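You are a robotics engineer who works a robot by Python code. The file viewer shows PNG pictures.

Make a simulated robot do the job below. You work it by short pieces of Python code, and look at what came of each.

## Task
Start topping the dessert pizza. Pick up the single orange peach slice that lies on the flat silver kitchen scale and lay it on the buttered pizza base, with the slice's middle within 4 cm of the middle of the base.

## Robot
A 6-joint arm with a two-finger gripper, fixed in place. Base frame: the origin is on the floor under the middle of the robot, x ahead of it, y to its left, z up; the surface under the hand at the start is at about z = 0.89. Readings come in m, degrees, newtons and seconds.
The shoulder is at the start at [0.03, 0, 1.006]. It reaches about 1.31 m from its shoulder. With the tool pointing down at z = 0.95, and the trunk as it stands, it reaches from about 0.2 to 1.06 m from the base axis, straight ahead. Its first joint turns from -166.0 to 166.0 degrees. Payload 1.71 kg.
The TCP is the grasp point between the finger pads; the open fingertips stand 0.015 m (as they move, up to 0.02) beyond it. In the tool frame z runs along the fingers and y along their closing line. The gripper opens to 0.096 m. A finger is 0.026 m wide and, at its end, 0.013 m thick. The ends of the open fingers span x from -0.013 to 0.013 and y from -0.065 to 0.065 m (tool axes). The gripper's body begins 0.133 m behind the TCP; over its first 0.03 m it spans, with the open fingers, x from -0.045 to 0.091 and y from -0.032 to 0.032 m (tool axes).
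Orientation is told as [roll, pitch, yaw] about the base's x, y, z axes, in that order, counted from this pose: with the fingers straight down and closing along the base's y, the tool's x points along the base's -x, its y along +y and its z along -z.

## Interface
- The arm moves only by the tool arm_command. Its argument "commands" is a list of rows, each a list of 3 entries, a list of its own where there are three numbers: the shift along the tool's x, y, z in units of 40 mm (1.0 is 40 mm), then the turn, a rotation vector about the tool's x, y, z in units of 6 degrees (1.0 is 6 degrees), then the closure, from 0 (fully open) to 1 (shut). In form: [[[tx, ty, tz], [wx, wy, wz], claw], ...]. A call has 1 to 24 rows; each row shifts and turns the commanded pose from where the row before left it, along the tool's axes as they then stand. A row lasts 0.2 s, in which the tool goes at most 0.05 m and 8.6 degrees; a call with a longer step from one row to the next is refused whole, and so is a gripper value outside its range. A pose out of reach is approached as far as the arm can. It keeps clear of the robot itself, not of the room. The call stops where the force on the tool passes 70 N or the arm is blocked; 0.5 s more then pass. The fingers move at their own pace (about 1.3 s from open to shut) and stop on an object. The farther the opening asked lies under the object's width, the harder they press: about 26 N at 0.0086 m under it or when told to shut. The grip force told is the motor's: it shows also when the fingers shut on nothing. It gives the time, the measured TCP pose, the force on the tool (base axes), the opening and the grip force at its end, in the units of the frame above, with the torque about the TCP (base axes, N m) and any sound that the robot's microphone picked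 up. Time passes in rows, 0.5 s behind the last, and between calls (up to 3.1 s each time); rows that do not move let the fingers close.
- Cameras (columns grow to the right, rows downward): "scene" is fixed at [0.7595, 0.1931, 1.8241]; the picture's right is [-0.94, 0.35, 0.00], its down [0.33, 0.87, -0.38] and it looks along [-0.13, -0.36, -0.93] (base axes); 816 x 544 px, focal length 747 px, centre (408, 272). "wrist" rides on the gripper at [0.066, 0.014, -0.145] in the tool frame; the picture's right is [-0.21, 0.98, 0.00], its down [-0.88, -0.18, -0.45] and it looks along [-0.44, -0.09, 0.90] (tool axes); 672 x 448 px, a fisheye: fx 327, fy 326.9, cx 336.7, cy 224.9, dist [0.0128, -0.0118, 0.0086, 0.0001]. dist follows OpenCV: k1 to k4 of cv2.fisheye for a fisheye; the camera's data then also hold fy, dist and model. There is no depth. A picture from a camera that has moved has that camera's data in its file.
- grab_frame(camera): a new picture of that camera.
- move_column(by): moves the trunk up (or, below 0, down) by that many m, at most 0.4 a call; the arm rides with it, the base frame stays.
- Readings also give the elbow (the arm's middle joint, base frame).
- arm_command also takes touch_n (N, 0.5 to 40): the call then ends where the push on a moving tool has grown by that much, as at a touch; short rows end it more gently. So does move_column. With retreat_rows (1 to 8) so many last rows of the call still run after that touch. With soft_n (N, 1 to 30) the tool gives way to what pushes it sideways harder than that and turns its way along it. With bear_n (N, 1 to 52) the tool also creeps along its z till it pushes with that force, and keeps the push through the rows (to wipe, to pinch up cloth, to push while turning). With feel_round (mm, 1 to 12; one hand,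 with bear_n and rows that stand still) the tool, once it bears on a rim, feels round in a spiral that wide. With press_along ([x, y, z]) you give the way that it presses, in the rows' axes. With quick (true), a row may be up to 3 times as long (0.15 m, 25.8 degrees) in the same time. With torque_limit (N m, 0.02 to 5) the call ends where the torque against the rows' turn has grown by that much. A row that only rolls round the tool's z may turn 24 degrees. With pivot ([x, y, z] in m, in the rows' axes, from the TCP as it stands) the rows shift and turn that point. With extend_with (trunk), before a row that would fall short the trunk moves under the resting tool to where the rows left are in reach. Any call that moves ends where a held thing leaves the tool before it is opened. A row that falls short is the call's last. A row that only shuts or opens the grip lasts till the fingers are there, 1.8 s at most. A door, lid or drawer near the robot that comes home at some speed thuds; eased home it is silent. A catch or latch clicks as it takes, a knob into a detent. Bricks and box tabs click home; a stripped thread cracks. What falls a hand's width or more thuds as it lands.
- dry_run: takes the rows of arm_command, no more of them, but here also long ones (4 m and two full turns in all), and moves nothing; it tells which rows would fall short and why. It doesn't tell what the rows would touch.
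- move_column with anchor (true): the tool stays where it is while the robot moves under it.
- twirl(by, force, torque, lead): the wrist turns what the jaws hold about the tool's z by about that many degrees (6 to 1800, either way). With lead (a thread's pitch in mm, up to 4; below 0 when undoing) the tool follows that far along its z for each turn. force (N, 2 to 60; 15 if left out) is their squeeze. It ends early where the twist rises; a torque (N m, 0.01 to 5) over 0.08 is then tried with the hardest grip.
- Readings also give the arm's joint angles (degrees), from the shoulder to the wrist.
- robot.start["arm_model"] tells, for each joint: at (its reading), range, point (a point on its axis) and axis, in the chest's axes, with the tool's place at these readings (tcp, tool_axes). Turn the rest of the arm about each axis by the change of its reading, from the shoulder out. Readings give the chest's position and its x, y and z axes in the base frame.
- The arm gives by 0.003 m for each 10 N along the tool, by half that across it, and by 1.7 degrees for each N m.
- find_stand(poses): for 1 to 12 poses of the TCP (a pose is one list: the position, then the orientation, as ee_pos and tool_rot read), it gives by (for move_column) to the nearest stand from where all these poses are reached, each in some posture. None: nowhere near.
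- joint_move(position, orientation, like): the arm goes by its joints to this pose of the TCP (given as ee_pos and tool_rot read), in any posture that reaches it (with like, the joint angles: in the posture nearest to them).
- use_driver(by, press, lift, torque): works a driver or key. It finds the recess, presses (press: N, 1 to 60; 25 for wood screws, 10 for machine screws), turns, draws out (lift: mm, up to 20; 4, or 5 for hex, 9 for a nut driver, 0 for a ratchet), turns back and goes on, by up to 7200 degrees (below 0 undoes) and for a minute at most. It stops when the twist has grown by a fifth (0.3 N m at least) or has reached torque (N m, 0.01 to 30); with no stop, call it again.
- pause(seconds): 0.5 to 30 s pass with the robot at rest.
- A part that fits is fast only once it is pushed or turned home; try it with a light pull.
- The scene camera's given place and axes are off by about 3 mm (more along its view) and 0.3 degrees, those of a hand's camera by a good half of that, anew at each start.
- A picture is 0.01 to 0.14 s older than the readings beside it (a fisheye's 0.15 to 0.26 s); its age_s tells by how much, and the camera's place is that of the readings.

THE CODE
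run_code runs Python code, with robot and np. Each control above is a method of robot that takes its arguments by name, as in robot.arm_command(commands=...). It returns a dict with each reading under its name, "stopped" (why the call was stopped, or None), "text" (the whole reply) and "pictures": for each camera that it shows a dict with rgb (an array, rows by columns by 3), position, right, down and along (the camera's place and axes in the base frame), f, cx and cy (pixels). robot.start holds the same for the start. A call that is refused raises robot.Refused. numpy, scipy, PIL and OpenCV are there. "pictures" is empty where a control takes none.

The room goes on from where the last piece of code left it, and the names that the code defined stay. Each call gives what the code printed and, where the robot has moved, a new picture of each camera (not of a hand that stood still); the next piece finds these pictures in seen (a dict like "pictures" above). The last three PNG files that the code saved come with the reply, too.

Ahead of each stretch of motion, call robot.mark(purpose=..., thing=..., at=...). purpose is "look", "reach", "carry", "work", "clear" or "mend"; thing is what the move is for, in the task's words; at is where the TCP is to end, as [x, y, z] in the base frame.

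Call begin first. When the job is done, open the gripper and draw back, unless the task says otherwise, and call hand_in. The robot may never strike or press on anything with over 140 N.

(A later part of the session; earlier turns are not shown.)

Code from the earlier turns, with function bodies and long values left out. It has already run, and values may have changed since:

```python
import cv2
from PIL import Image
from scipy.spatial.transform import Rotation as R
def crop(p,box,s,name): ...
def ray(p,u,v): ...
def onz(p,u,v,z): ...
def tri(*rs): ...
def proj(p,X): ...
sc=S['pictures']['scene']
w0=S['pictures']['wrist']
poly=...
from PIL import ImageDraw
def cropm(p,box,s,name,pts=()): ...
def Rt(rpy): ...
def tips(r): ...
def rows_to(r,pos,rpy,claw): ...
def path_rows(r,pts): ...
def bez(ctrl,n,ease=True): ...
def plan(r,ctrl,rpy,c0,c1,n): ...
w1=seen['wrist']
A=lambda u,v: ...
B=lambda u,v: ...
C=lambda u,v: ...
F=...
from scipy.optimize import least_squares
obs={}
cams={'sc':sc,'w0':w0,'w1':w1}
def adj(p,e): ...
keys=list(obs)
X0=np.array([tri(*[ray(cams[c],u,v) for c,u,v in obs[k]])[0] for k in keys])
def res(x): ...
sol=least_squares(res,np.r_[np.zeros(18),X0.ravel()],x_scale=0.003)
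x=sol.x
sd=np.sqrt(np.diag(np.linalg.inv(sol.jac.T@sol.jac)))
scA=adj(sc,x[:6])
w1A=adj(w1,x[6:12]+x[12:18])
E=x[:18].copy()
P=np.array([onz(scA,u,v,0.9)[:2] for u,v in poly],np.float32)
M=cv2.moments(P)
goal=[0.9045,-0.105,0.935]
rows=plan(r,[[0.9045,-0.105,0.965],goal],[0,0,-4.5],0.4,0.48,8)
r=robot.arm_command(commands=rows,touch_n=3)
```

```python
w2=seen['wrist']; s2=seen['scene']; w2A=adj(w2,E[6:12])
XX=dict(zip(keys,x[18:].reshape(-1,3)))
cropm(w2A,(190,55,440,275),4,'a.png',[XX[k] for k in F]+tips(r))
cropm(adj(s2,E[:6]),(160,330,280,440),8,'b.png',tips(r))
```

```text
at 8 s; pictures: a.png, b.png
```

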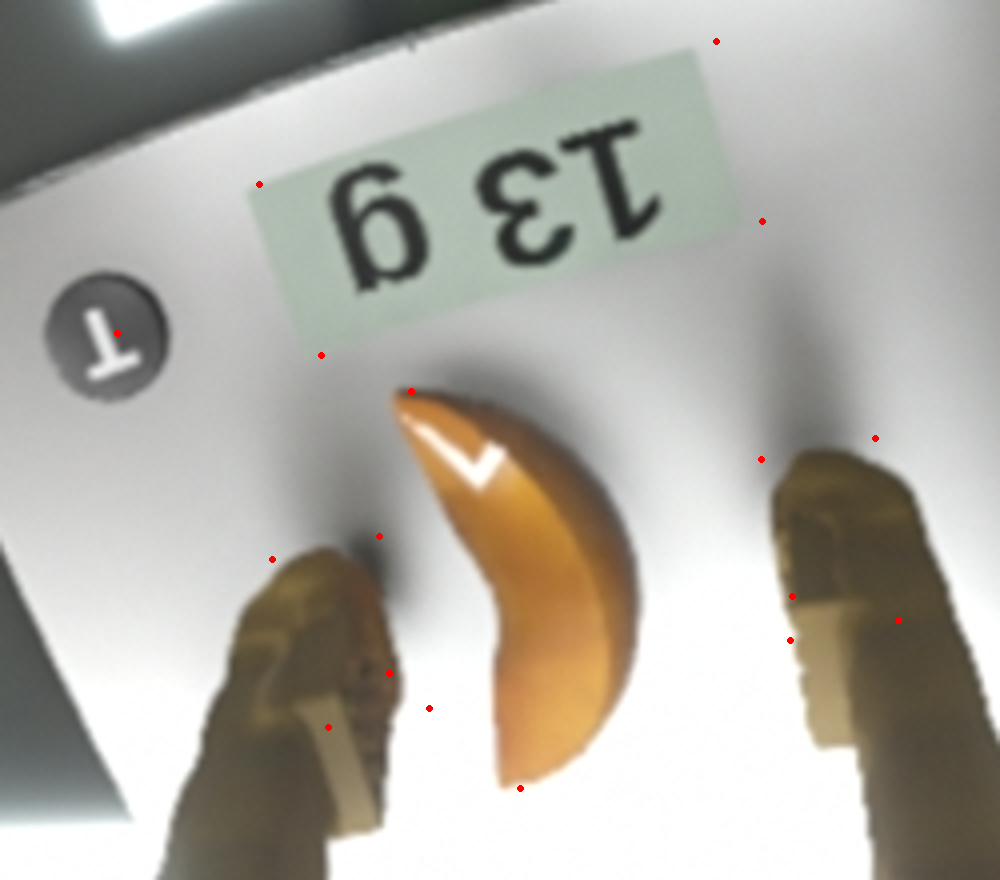

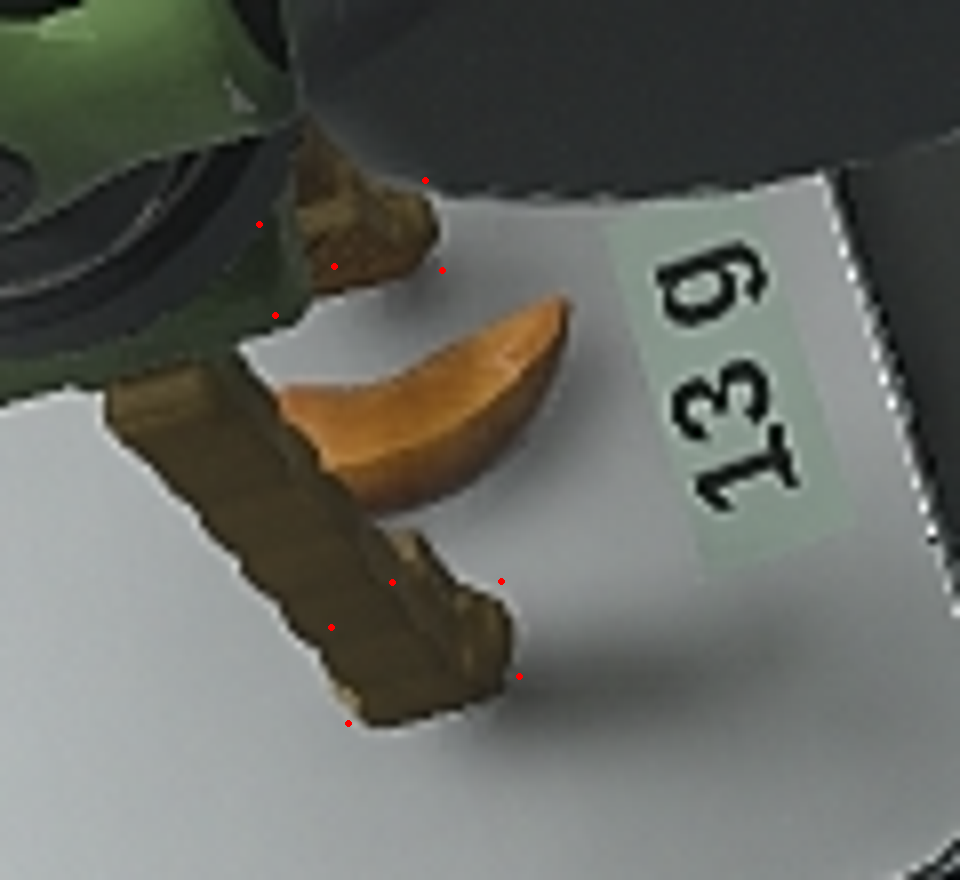

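```python
g=robot.grab_frame(camera='wrist'); print(g['text']); w3=g['pictures']['wrist']
for w in (w1,w2,w3): print({k:v for k,v in w.items() if k in('position','right','down','along','age_s')})
cropm(adj(w3,E[6:12]),(190,55,440,275),4,'a.png',[XX[k] for k in F])
# plane sweep on the scale's face
def ortho(p,zz,xr=(0.825,0.87),yr=(-0.17,-0.055),s=0.0003):
    xs,ys=np.meshgrid(np.arange(*xr,s),np.arange(*yr,s),indexing='ij')
    q=np.stack([xs,ys,np.full_like(xs,zz)],-1)-p['position']; c=[q@p[k] for k in('right','down','along')]
    if p.get('model')=='fisheye':
        rr=np.hypot(c[0],c[1]); th=np.arctan2(rr,c[2]); k=p['dist']; td=th*(1+k[0]*th**2+k[1]*th**4+k[2]*th**6+k[3]*th**8)
        u=p['cx']+p['f']*td*c[0]/rr; v=p['cy']+p['fy']*td*c[1]/rr
    else: u=p['cx']+p['f']*c[0]/c[2]; v=p['cy']+p['f']*c[1]/c[2]
    return cv2.remap(p['rgb'],(u-.5).astype('f4'),(v-.5).astype('f4'),cv2.INTER_CUBIC)
ims=[ortho(p,0.9145,(0.82,0.95),(-0.19,-0.04)) for p in (w1,w2,w3)]
Image.fromarray(np.hstack(ims)).save('b.png')
def hp(i):
    g=cv2.cvtColor(i,cv2.COLOR_RGB2GRAY).astype('f4'); return g-cv2.GaussianBlur(g,(0,0),15)
a=hp(ortho(w1,0.9145,(0.833,0.869)))
for p in (w2,w3):
    Wm=np.array([[1,0,-5],[0,1,0]],'f4'); cc,Wm=cv2.findTransformECC(a,hp(ortho(p,0.9145,(0.833,0.869))),Wm,cv2.MOTION_AFFINE); print(cc,Wm)
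```

```text
taken
{'position': array([ 0.8467, -0.0861,  1.1275]), 'right': array([0.2696, 0.963 , 0.0033]), 'down': array([ 0.8628, -0.2431,  0.4434]), 'along': array([ 0.4278, -0.1166, -0.8964]), 'age_s': 0.233}
{'position': array([ 0.8408, -0.0848,  1.0792]), 'right': array([2.875e-01, 9.578e-01, 3.000e-04]), 'down': array([ 0.8587, -0.2578,  0.4429]), 'along': array([ 0.4243, -0.1272, -0.8966]), 'age_s': 0.222}
{'position': array([ 0.8408, -0.0848,  1.0792]), 'right': array([2.875e-01, 9.578e-01, 3.000e-04]), 'down': array([ 0.8587, -0.2578,  0.4429]), 'along': array([ 0.4243, -0.1272, -0.8966]), 'age_s': 0.222}
0.9779091818068679 [[ 9.8679757e-01 -6.3361996e-03 -3.7319851e+00]
 [ 4.0277006e-04  9.8778355e-01  1.1647439e+00]]
0.9778652511397613 [[ 9.8682195e-01 -6.2781735e-03 -3.7356093e+00]
 [ 3.9379034e-04  9.8811537e-01  1.1393484e+00]]
at 8 s; pictures: a.png, b.png
```

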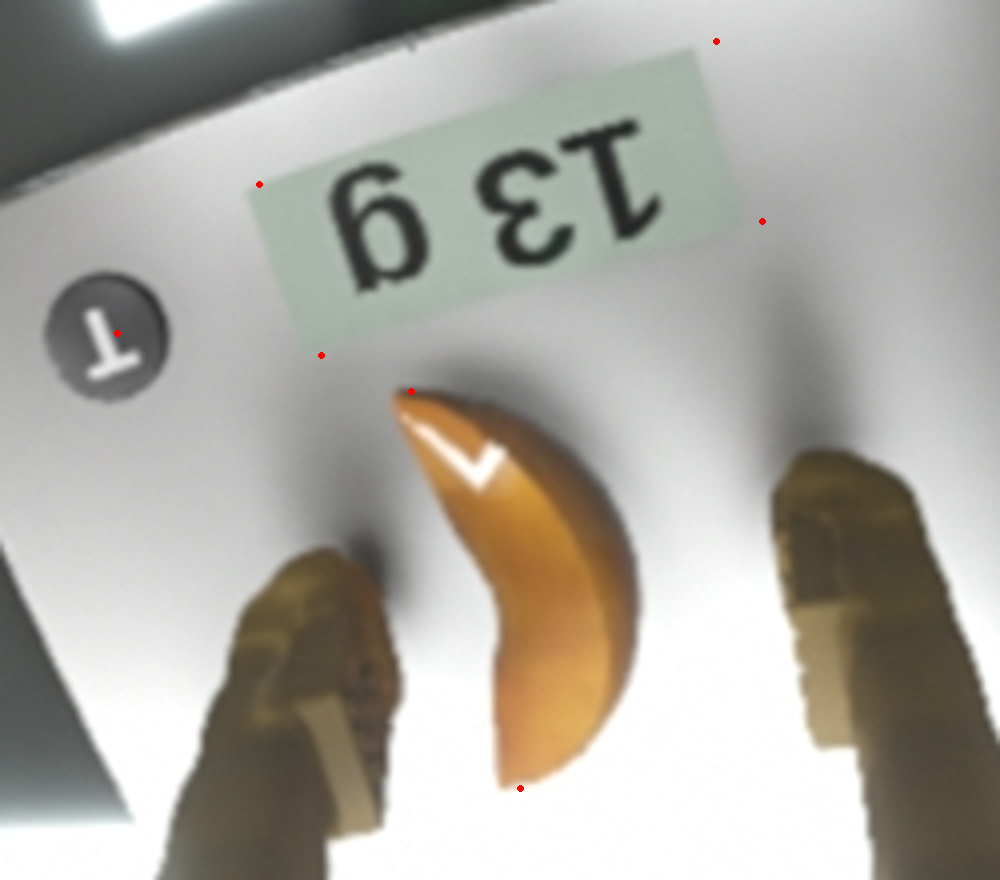

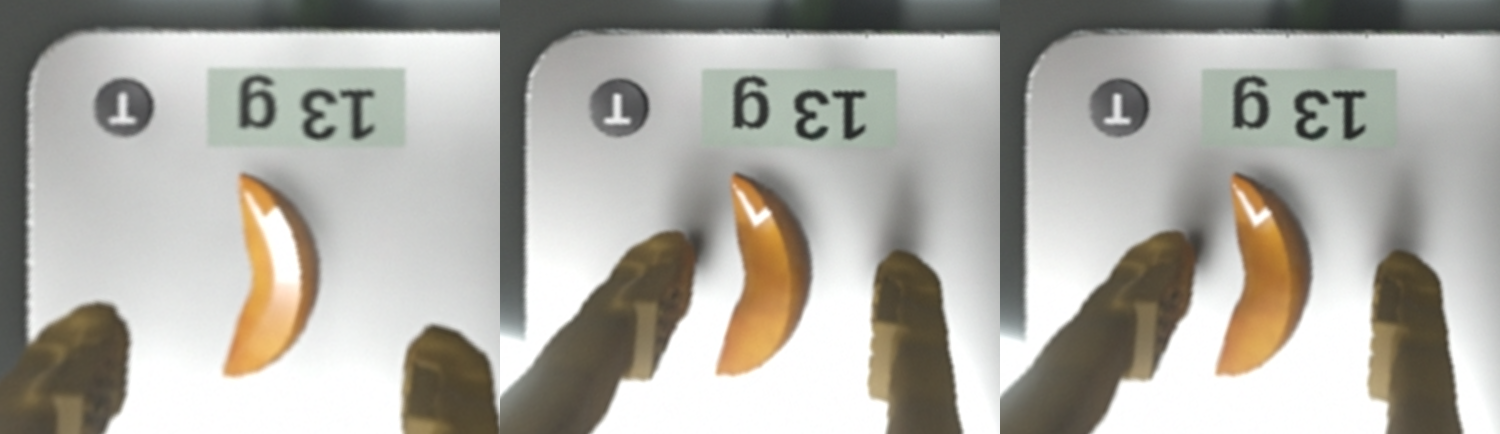

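```python
robot.mark(purpose='reach',thing='peach slice',at=[0.904,-0.1055,0.9315])
r=robot.arm_command(commands=[[[0.005,-0.00125/0.04,0.0017/0.04],[0,0,0],0.52],[[0.005,-0.00125/0.04,0.0016/0.04],[0,0,0],0.58]],touch_n=2.5); print(r['text'])
if not r['stopped']:
    r=robot.arm_command(commands=[[[0,0,0],[0,0,0],c] for c in (0.7,0.78,0.83,0.83)]); print(r['text'])
```

```text
time: 8.2
ee_pos: [0.9029, -0.1051, 0.9315]
tool_rot: [0.1, 0.2, -4.7]
force: [-0.2, -0.3, 0.3]
torque: [0.03, 0.0, 0.0]
width: 0.0402
finger_force: 0.1
joint angles: [7.0, 42.4, 0.0, 112.6, 0.2, 89.3, -2.3]
elbow: [0.365, -0.0402, 1.3745]
joints allow a turn about the tool's z of: [170.0, -170.0]
trunk travel left (down, up): [-0.173, 0.217]
chest position: [0.0159, 0.0006, 1.0064]
chest axes: [[0.9999, -0.0001, -0.0159], [0.0001, 1.0, 0.0001], [0.0159, -0.0001, 0.9999]]
time: 9.8
ee_pos: [0.903, -0.105, 0.9317]
tool_rot: [0.0, -0.1, -4.6]
force: [1.0, -0.3, 1.3]
mean force: [-0.09, 0.1, 0.44]
torque: [0.0, 0.04, 0.02]
width: 0.0171
finger_force: 1.7
joint angles: [7.0, 42.2, 0.0, 112.7, 0.0, 89.0, -2.2]
elbow: [0.3615, -0.0412, 1.3748]
joints allow a turn about the tool's z of: [170.0, -170.0]
trunk travel left (down, up): [-0.173, 0.217]
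chest position: [0.0158, 0.0007, 1.0064]
chest axes: [[0.9999, -0.0001, -0.0158], [0.0001, 1.0, 0.0], [0.0158, 0.0, 0.9999]]
at 10 s; pictures: scene, wrist
```

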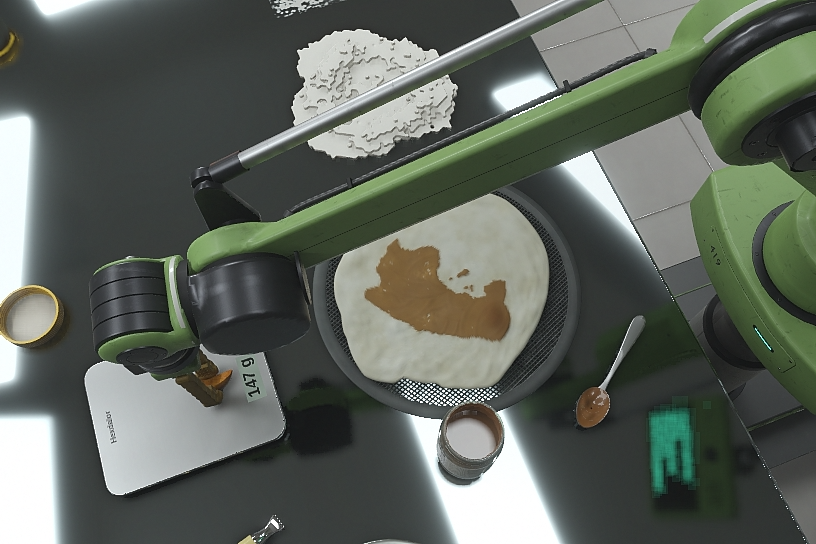

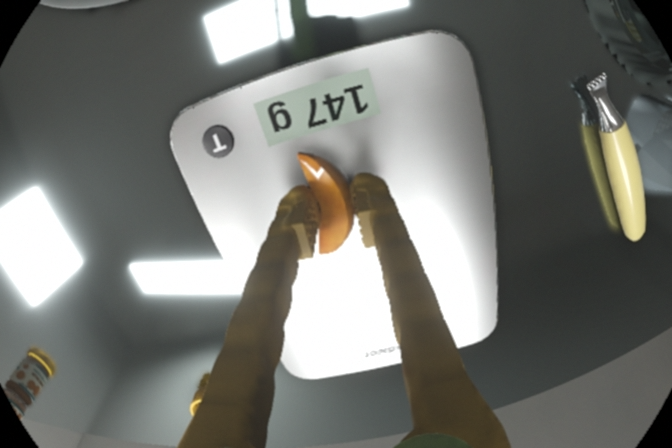

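```python
w4=seen['wrist']; s4=seen['scene']
cropm(w4,(260,130,420,280),6,'a.png'); cropm(s4,(160,330,280,440),8,'b.png')
```

```text
at 10 s; pictures: a.png, b.png
```

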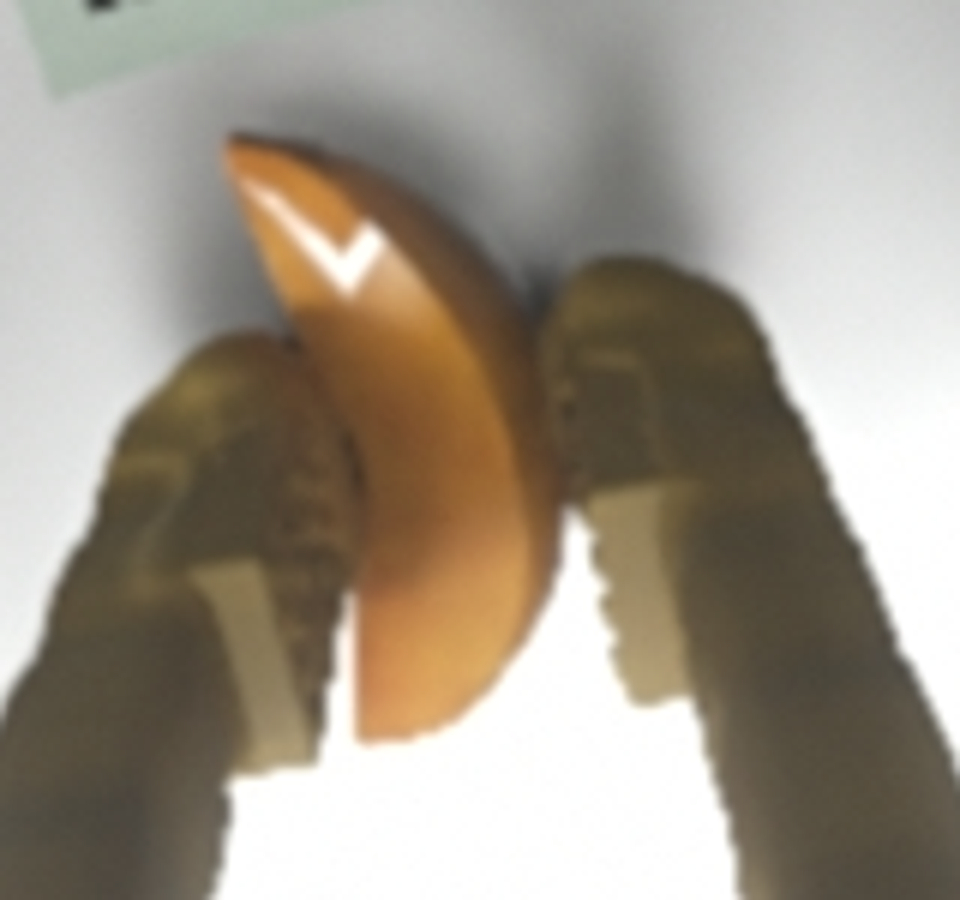

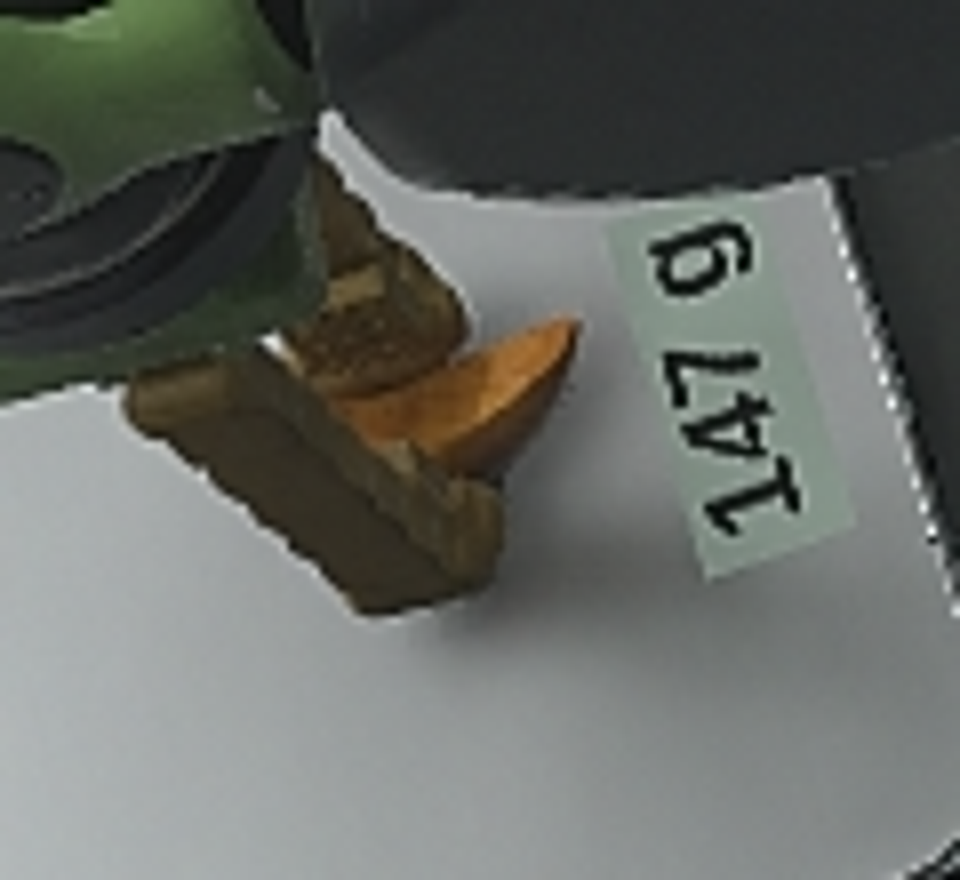

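```python
r=robot.arm_command(commands=[[[0,0,0],[0,0,0],0.865]]); print(r['text'])
robot.mark(purpose='carry',thing='peach slice',at=[0.897,-0.1055,0.9675])
r=robot.arm_command(commands=[[[a/40,0,-d/40],[0,0,0],0.865] for a,d in ((0,3),(0,7),(1,10),(2,10),(3,6))]); print(r['text'])
```

```text
time: 10.8
ee_pos: [0.9028, -0.1046, 0.9316]
tool_rot: [-0.1, 0.0, -4.6]
force: [-0.6, -0.3, 0.9]
mean force: [-0.05, -0.53, 1.41]
torque: [-0.02, 0.0, 0.02]
width: 0.0155
finger_force: 6.7
joint angles: [6.9, 42.3, 0.0, 112.7, -0.1, 89.1, -2.2]
elbow: [0.3648, -0.0415, 1.3757]
joints allow a turn about the tool's z of: [170.0, -170.0]
trunk travel left (down, up): [-0.173, 0.217]
chest position: [0.0158, 0.0007, 1.0064]
chest axes: [[0.9999, -0.0001, -0.0158], [0.0001, 1.0, 0.0], [0.0158, 0.0, 0.9999]]
time: 11.7
ee_pos: [0.9018, -0.1066, 0.9497]
tool_rot: [0.0, 0.0, -4.6]
force: [0.2, -0.6, 0.7]
torque: [0.03, 0.0, 0.01]
width: 0.0121
finger_force: 0.0
joint angles: [7.0, 41.3, 0.0, 111.0, 0.0, 89.1, -2.3]
elbow: [0.3564, -0.0386, 1.3799]
joints allow a turn about the tool's z of: [170.0, -170.0]
trunk travel left (down, up): [-0.173, 0.217]
chest position: [0.0158, 0.0007, 1.0064]
chest axes: [[0.9999, -0.0001, -0.0158], [0.0001, 1.0, 0.0], [0.0158, 0.0, 0.9999]]
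stopped in row 3: the held thing left the tool; the commanded pose is now the measured one
at 12 s; pictures: scene, wrist
```

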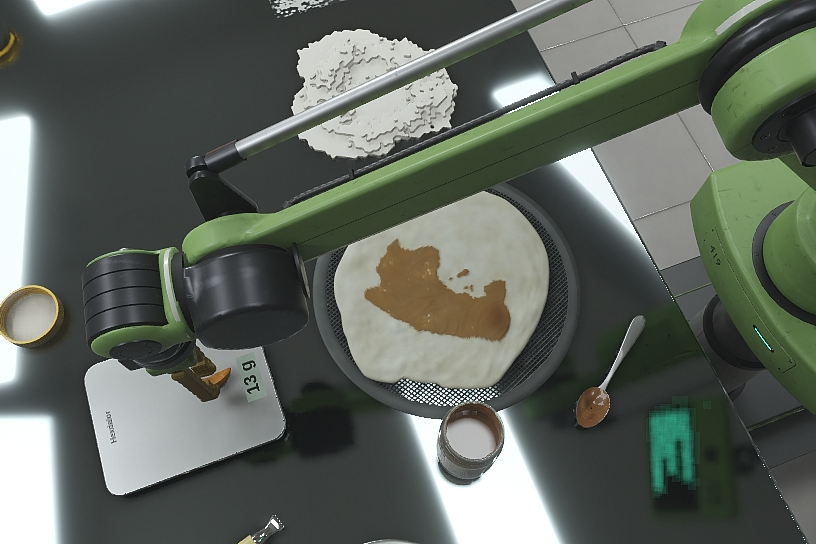

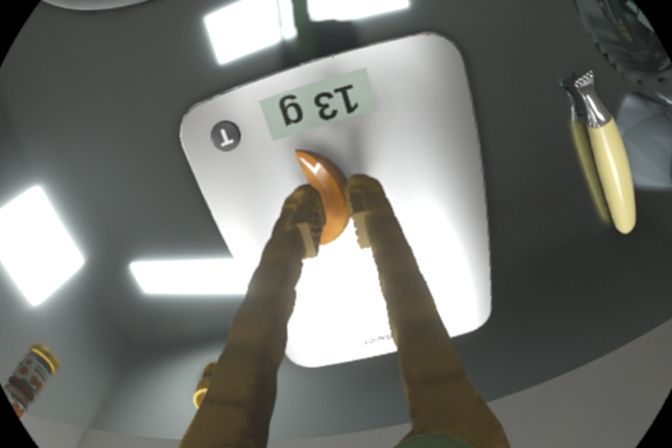

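```python
w5=seen['wrist']; s5=seen['scene']; r5=r
cropm(w5,(260,130,420,280),6,'a.png'); cropm(w0,(236,372,276,412),22,'b.png'); cropm(sc,(176,358,240,404),16,'c.png')
a=hp(ortho(w1,0.9115,(0.833,0.869)))
for p in (w2,w5):
    Wm=np.array([[1,0,-5],[0,1,0]],'f4'); cc,Wm=cv2.findTransformECC(a,hp(ortho(p,0.9115,(0.833,0.869))),Wm,cv2.MOTION_AFFINE); print(p['position'],cc,Wm)
```

```text
[ 0.8408 -0.0848  1.0792] 0.9778672119448729 [[ 9.9083447e-01 -6.3445903e-03 -5.0776892e+00]
 [ 4.1234650e-04  9.9190652e-01  1.3448969e+00]]
[ 0.8387 -0.0849  1.0933] 0.9802644069821271 [[ 1.0164088e+00 -2.7485914e-03 -7.7622089e+00]
 [-1.7446030e-03  1.0184227e+00 -2.1463113e+00]]
at 12 s; pictures: a.png, b.png, c.png
```

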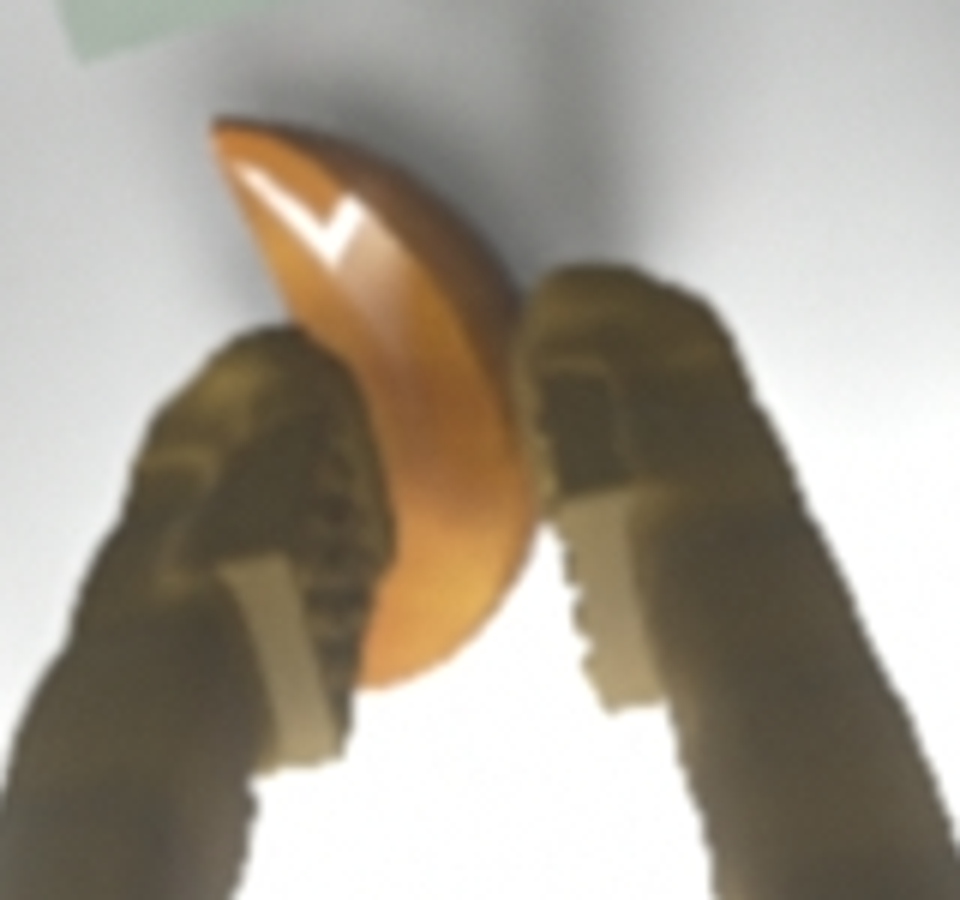

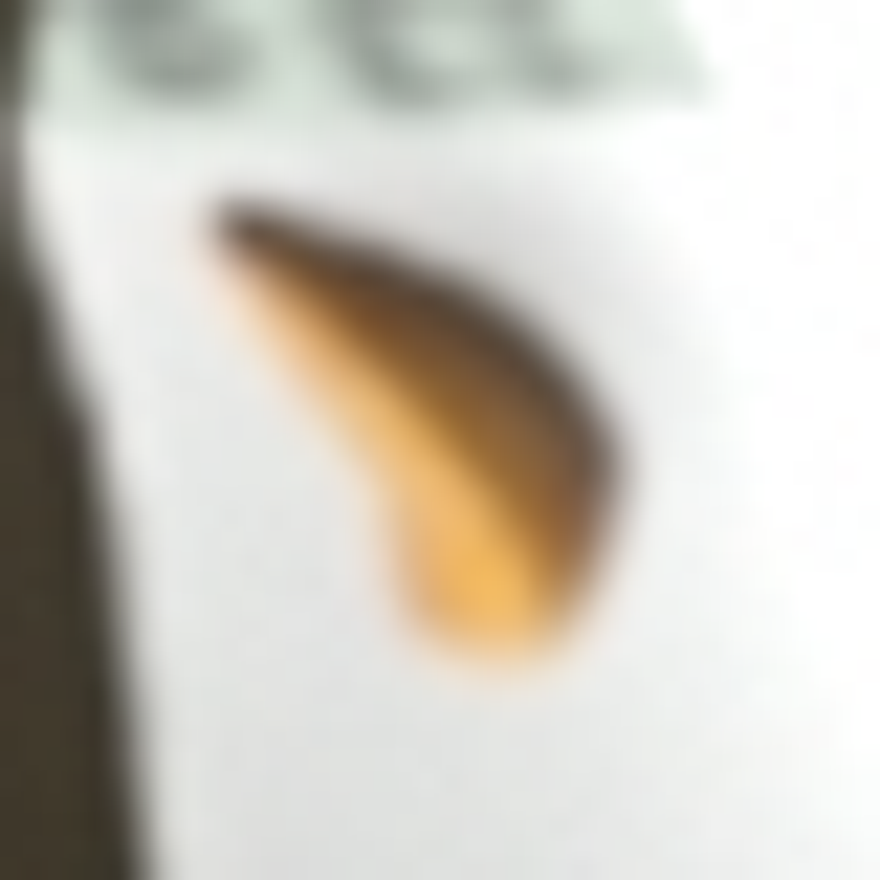

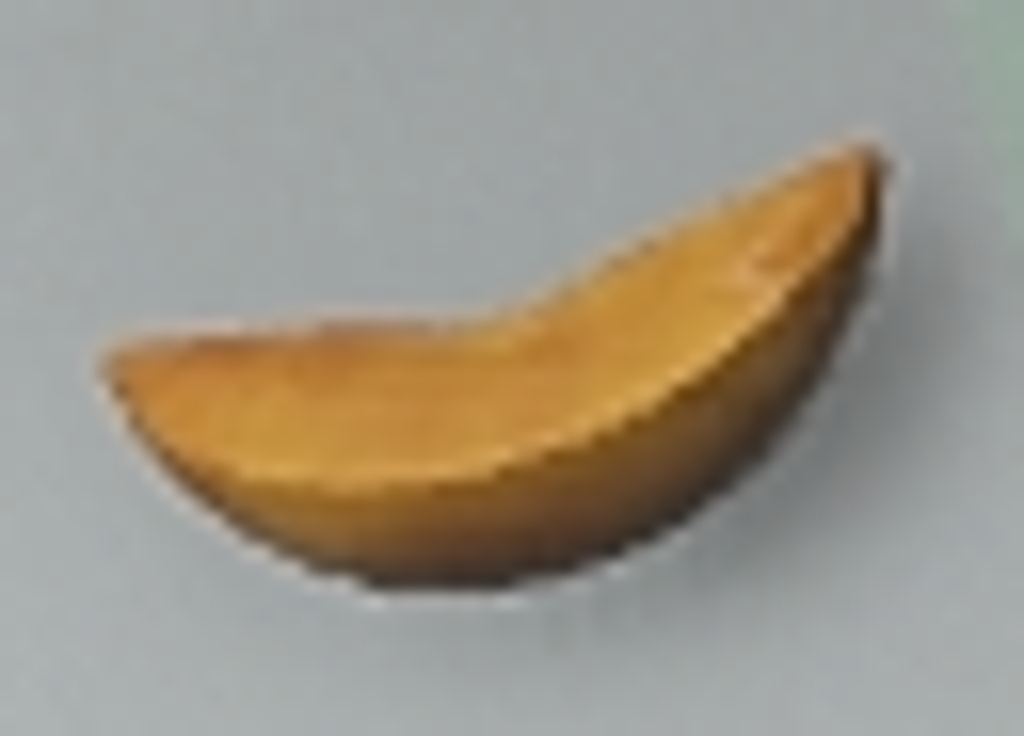

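```python
w0A=adj(w0,E[6:12])
t0,t1=XX['tipn'],XX['tipf']; ax=(t1-t0)/np.linalg.norm(t1-t0); ay=np.cross([0,0,1],ax); ay/=np.linalg.norm(ay); az=np.cross(ax,ay); c0=(t0+t1)/2
rid={'sc':[ray(scA,176+u/16,358+v/16) for u,v in [(240,478),(350,492),(480,478),(600,432),(700,370),(790,295),(850,225)]],
     'w1':[ray(w1A,210+u/6,40+v/6) for u,v in [(655,565),(710,620),(755,690),(780,760),(787,830),(780,900)]],
     'w0':[ray(w0A,236+u/22,372+v/22) for u,v in [(320,305),(400,390),(470,470),(530,550),(545,610),(500,665),(430,640),(395,570)]]}
bot={'sc':[ray(scA,176+u/16,358+v/16) for u,v in [(170,460),(300,560),(450,592),(600,565),(750,475),(850,330)]],
     'w1':[ray(w1A,210+u/6,40+v/6) for u,v in [(640,525),(740,585),(805,680),(826,770),(810,870),(740,975)]],
     'w0':[ray(w0A,236+u/22,372+v/22) for u,v in [(350,232),(470,280),(570,360),(628,460)]]}
def onpl(rr,n,p): o,d=rr; X=o+d*((p-o)@n)/(d@n); return np.array([(X-c0)@ax,(X-c0)@ay,(X-c0)@az])*1000
im=Image.new('RGB',(1400,800),'white'); d=ImageDraw.Draw(im)
for i,al in enumerate((25,32,39,46)):
    n=-np.sin(np.radians(al))*ay+np.cos(np.radians(al))*az; ox,oy=350+700*(i%2),40+400*(i//2); d.text((ox,oy),str(al),fill='black')
    for k,col in zip(rid,('red','green','blue')):
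        Q=np.array([onpl(q,n,c0) for q in rid[k]]); d.line([(ox+10*a,oy+10*b) for a,b,_ in Q],fill=col,width=3); print(al,k,Q[:,1].max().round(1),Q[:,2].max().round(1))
        Q=np.array([onpl(q,az,c0-[0,0,.0015]) for q in bot[k]]); d.line([(ox+10*a,oy+10*b) for a,b,_ in Q],fill=col,width=1)
im.save('a.png')
cropm(sc,(630,430,690,490),14,'b.png')
Image.fromarray(np.hstack([ortho(p,0.9145,(0.82,0.95),(-0.19,-0.04)) for p in (scA,adj(s5,E[:6]),w2,w5)])).save('c.png')
```

```text
25 sc 20.0 9.3
25 w1 21.0 9.8
25 w0 17.9 8.4
32 sc 21.3 13.3
32 w1 21.1 13.2
32 w0 20.7 12.9
39 sc 22.9 18.5
39 w1 21.3 17.2
39 w0 25.3 20.5
46 sc 25.3 26.2
46 w1 21.5 22.2
46 w0 34.8 36.0
at 12 s; pictures: a.png, b.png, c.png
```

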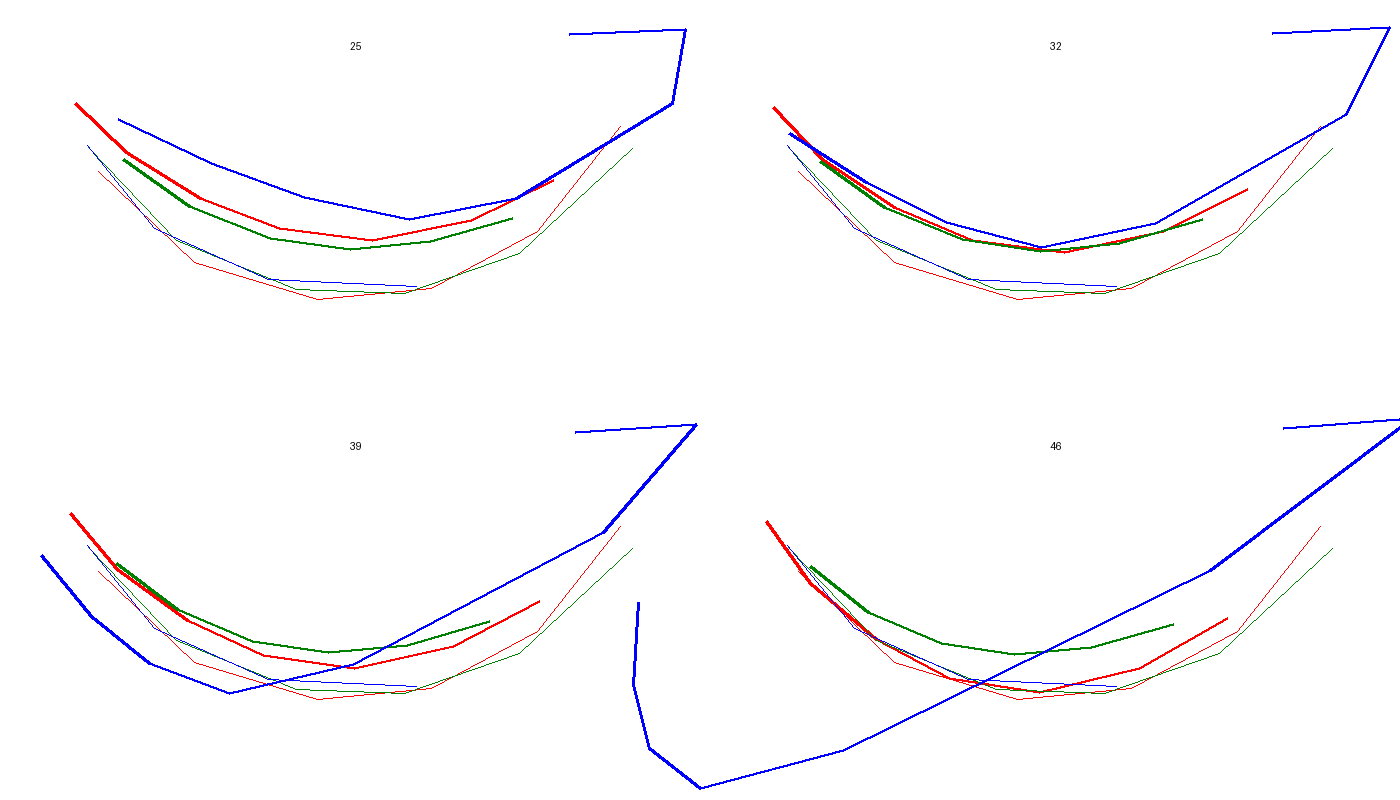

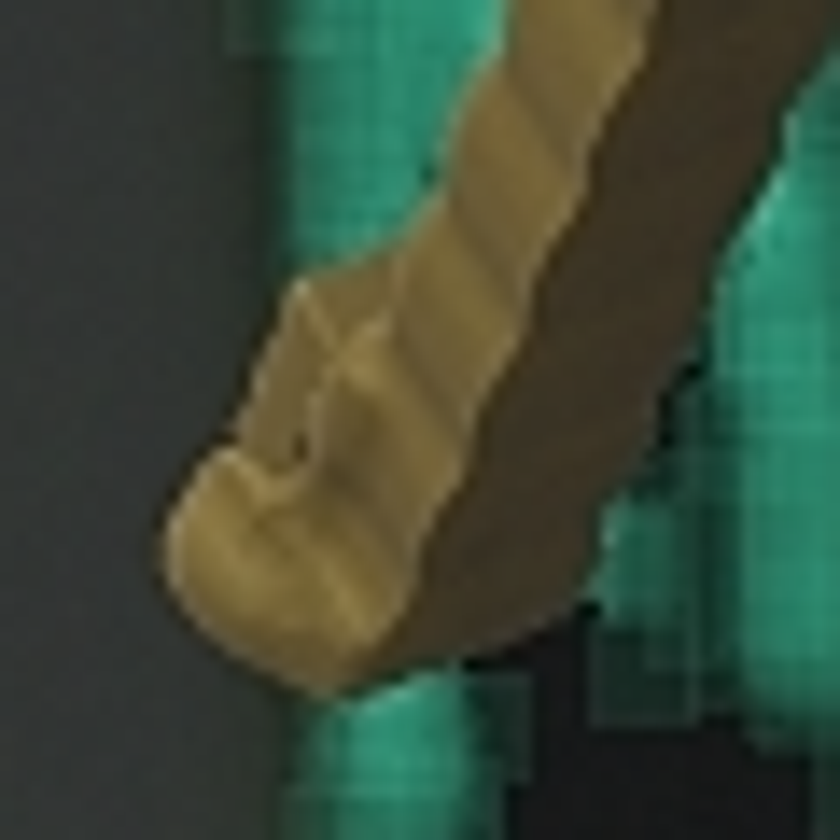

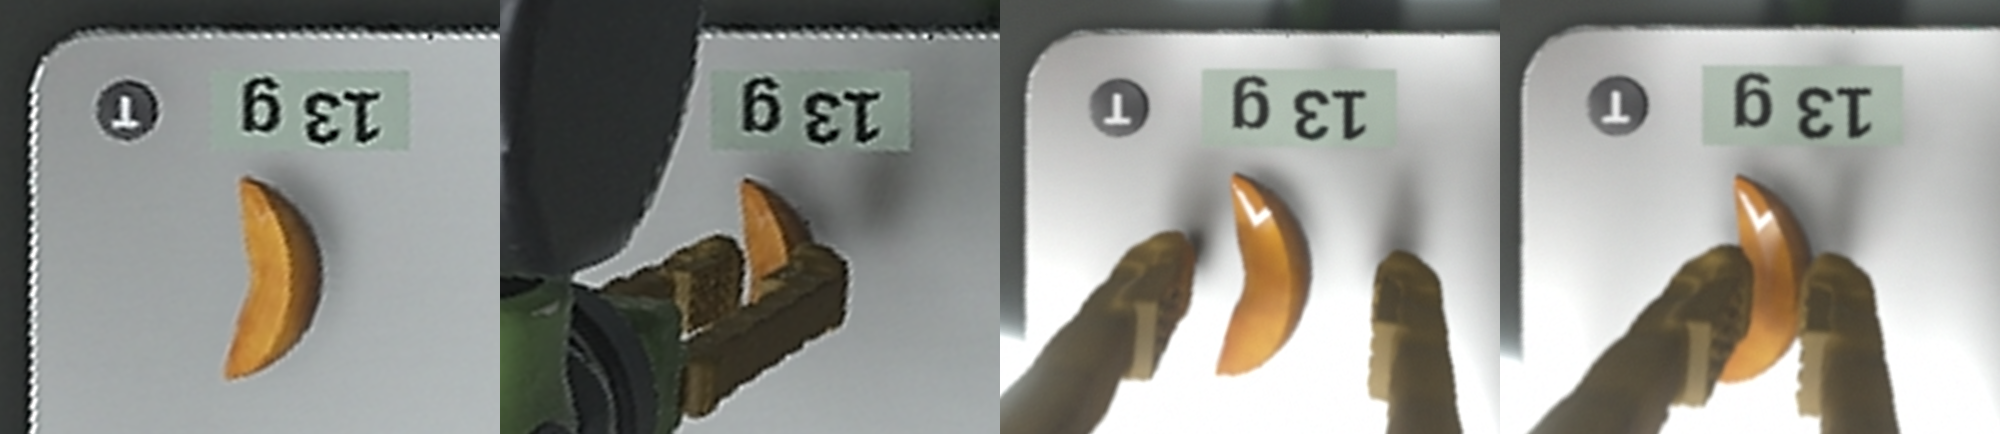

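```python
robot.mark(purpose='mend',thing='peach slice',at=[0.903,-0.1063,0.927])
rows=[[[0,0,0.5/40],[0,0,0],0.70],[[-0.4/40,0,1.5/40],[0,0,0],0.62],[[-0.4/40,0,4/40],[0,0,0],0.62],[[-0.4/40,0,4.5/40],[0,0,0],0.62],[[0,0,4/40],[0,0,0],0.62],[[0,0,2/40],[0,0,0],0.62]]+[[[0,0,0.8/40],[0,0,0],0.62]]*12
r=robot.arm_command(commands=rows,touch_n=2); print(r['text'])
```

```text
time: 15.5
ee_pos: [0.9024, -0.1059, 0.9283]
tool_rot: [0.0, 0.1, -4.7]
force: [0.2, -0.9, 1.5]
torque: [-0.03, -0.06, -0.01]
width: 0.0363
finger_force: 0.1
joint angles: [7.0, 42.5, 0.0, 113.0, 0.0, 89.2, -2.2]
elbow: [0.3649, -0.0431, 1.3725]
joints allow a turn about the tool's z of: [170.0, -170.0]
trunk travel left (down, up): [-0.173, 0.217]
chest position: [0.0158, 0.0007, 1.0064]
chest axes: [[0.9999, 0.0, -0.0158], [0.0, 1.0, 0.0], [0.0158, 0.0, 0.9999]]
stopped in row 14: the force on the tool changed by as much as was asked; the commanded pose now lies on the row's line, as far along as the tool got
at 16 s; pictures: scene, wrist
```

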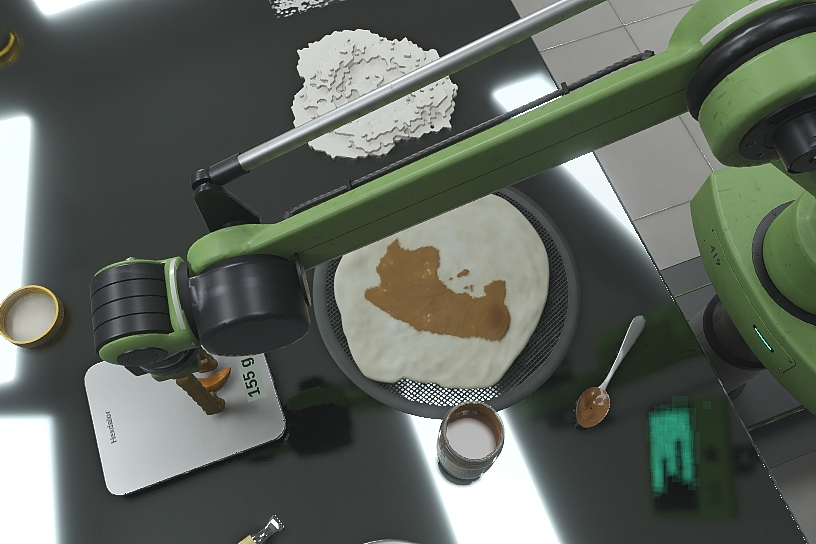

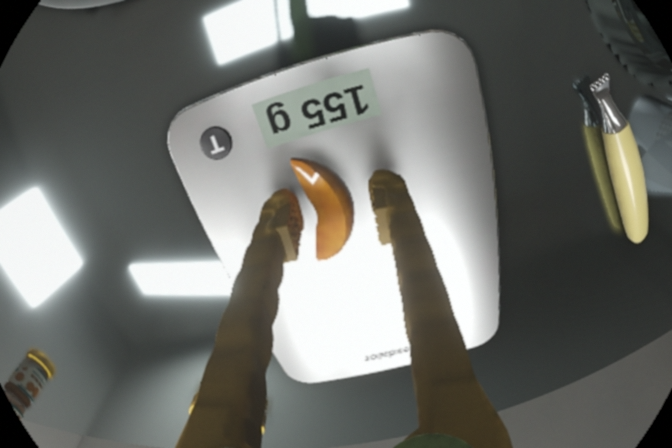

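```python
w6=seen['wrist']
r=robot.arm_command(commands=[[[0,0,-dz/40],[0,0,0],c] for dz,c in ((0.2,0.68),(0.2,0.74),(0,0.78),(0,0.815),(0,0.815))]); print(r['text'])
w7=robot.grab_frame(camera='wrist')['pictures']['wrist']
cropm(w6,(260,130,420,280),6,'a.png');cropm(w7,(260,130,420,280),6,'b.png')
```

```text
time: 18.3
ee_pos: [0.9024, -0.1056, 0.9285]
tool_rot: [0.1, 0.1, -4.7]
force: [-0.1, -1.1, 1.0]
mean force: [-0.02, 0.09, 1.37]
torque: [0.06, 0.0, 0.0]
width: 0.026
finger_force: 1.2
joint angles: [7.0, 42.5, 0.0, 113.0, 0.1, 89.2, -2.3]
elbow: [0.3649, -0.0431, 1.3725]
joints allow a turn about the tool's z of: [170.0, -170.0]
trunk travel left (down, up): [-0.173, 0.217]
chest position: [0.0157, 0.0007, 1.0064]
chest axes: [[0.9999, 0.0, -0.0157], [0.0, 1.0, 0.0], [0.0157, 0.0, 0.9999]]
stopped in row 5: the held thing left the tool; the commanded pose is now the measured one
at 18 s; pictures: scene, wrist, a.png, b.png
```

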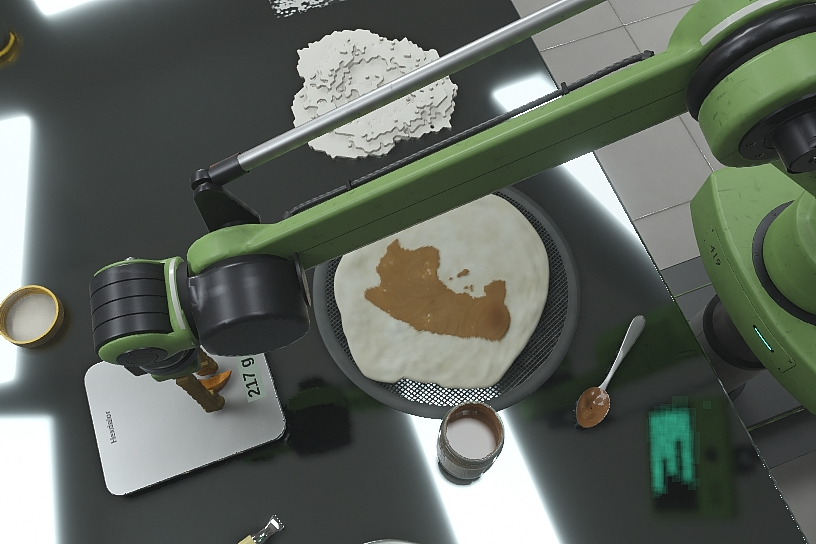

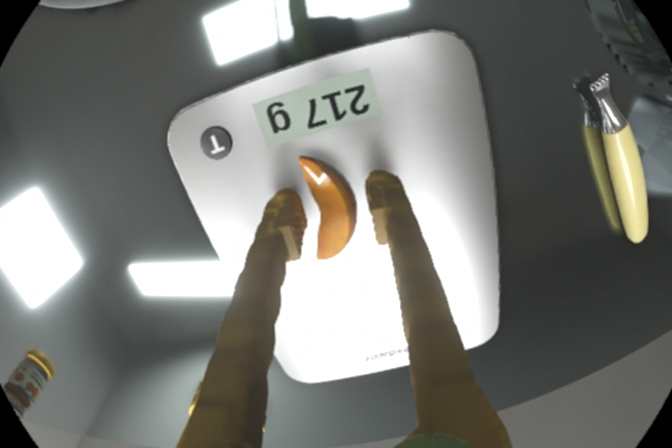

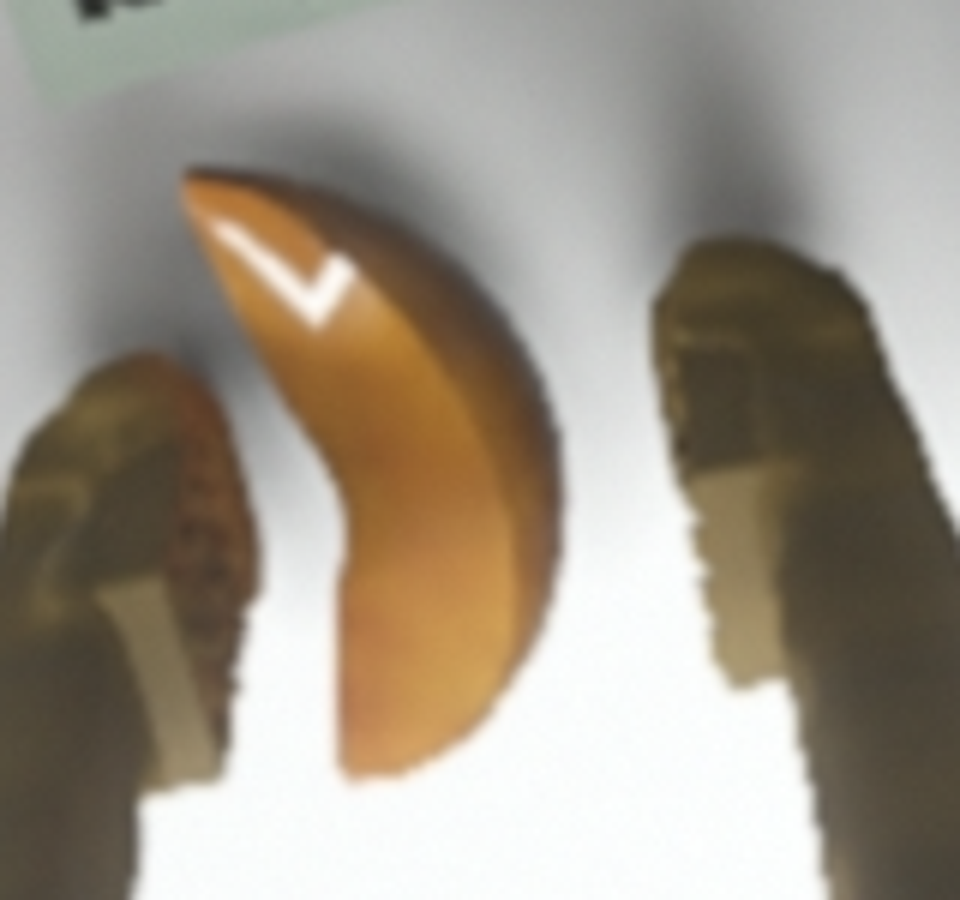

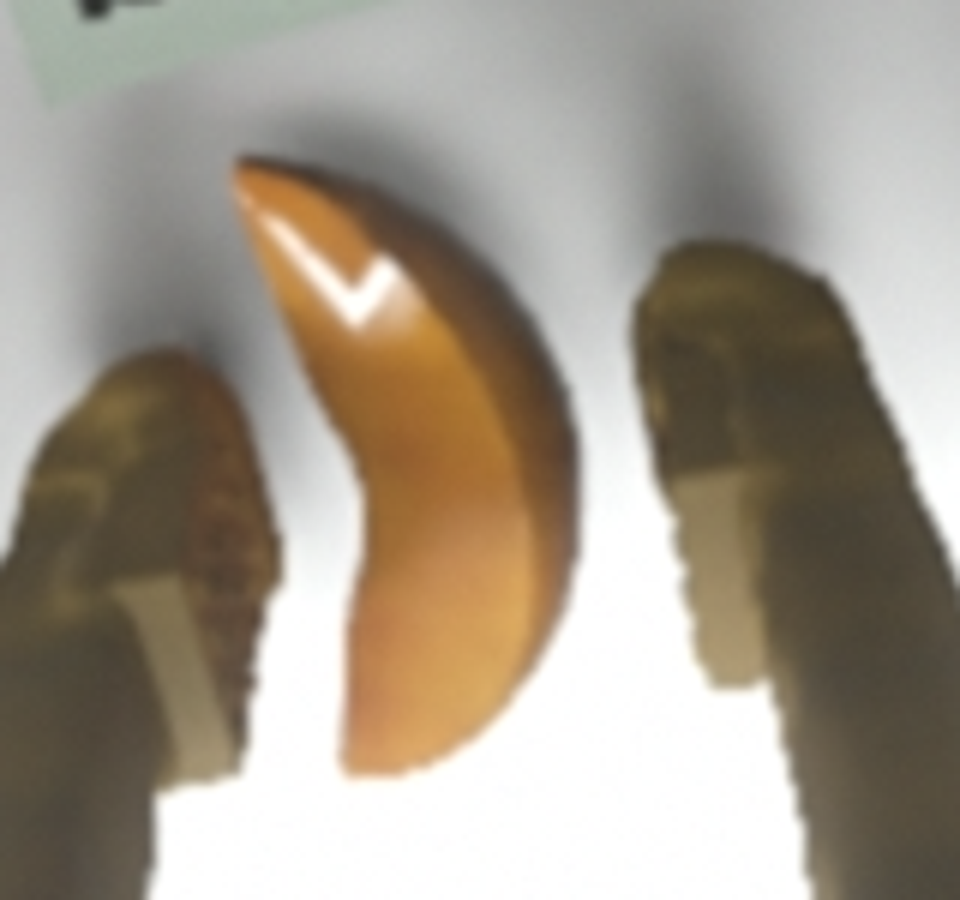

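```python
r=robot.pause(seconds=0.5); print(r['text'])
w8=robot.grab_frame(camera='wrist')['pictures']['wrist']
cropm(w8,(260,130,420,280),6,'a.png')
```

```text
time: 18.8
ee_pos: [0.9024, -0.1055, 0.9285]
tool_rot: [0.1, 0.1, -4.7]
force: [1.1, 0.4, 0.5]
mean force: [0.04, -0.21, 1.05]
torque: [-0.04, 0.0, -0.01]
width: 0.0187
finger_force: 1.8
joint angles: [7.0, 42.5, 0.0, 112.9, 0.1, 89.2, -2.3]
elbow: [0.3649, -0.0431, 1.3725]
trunk travel left (down, up): [-0.173, 0.217]
chest position: [0.0158, 0.0007, 1.0064]
chest axes: [[0.9999, 0.0, -0.0158], [0.0, 1.0, 0.0], [0.0158, 0.0, 0.9999]]
at 19 s; pictures: scene, wrist, a.png
```

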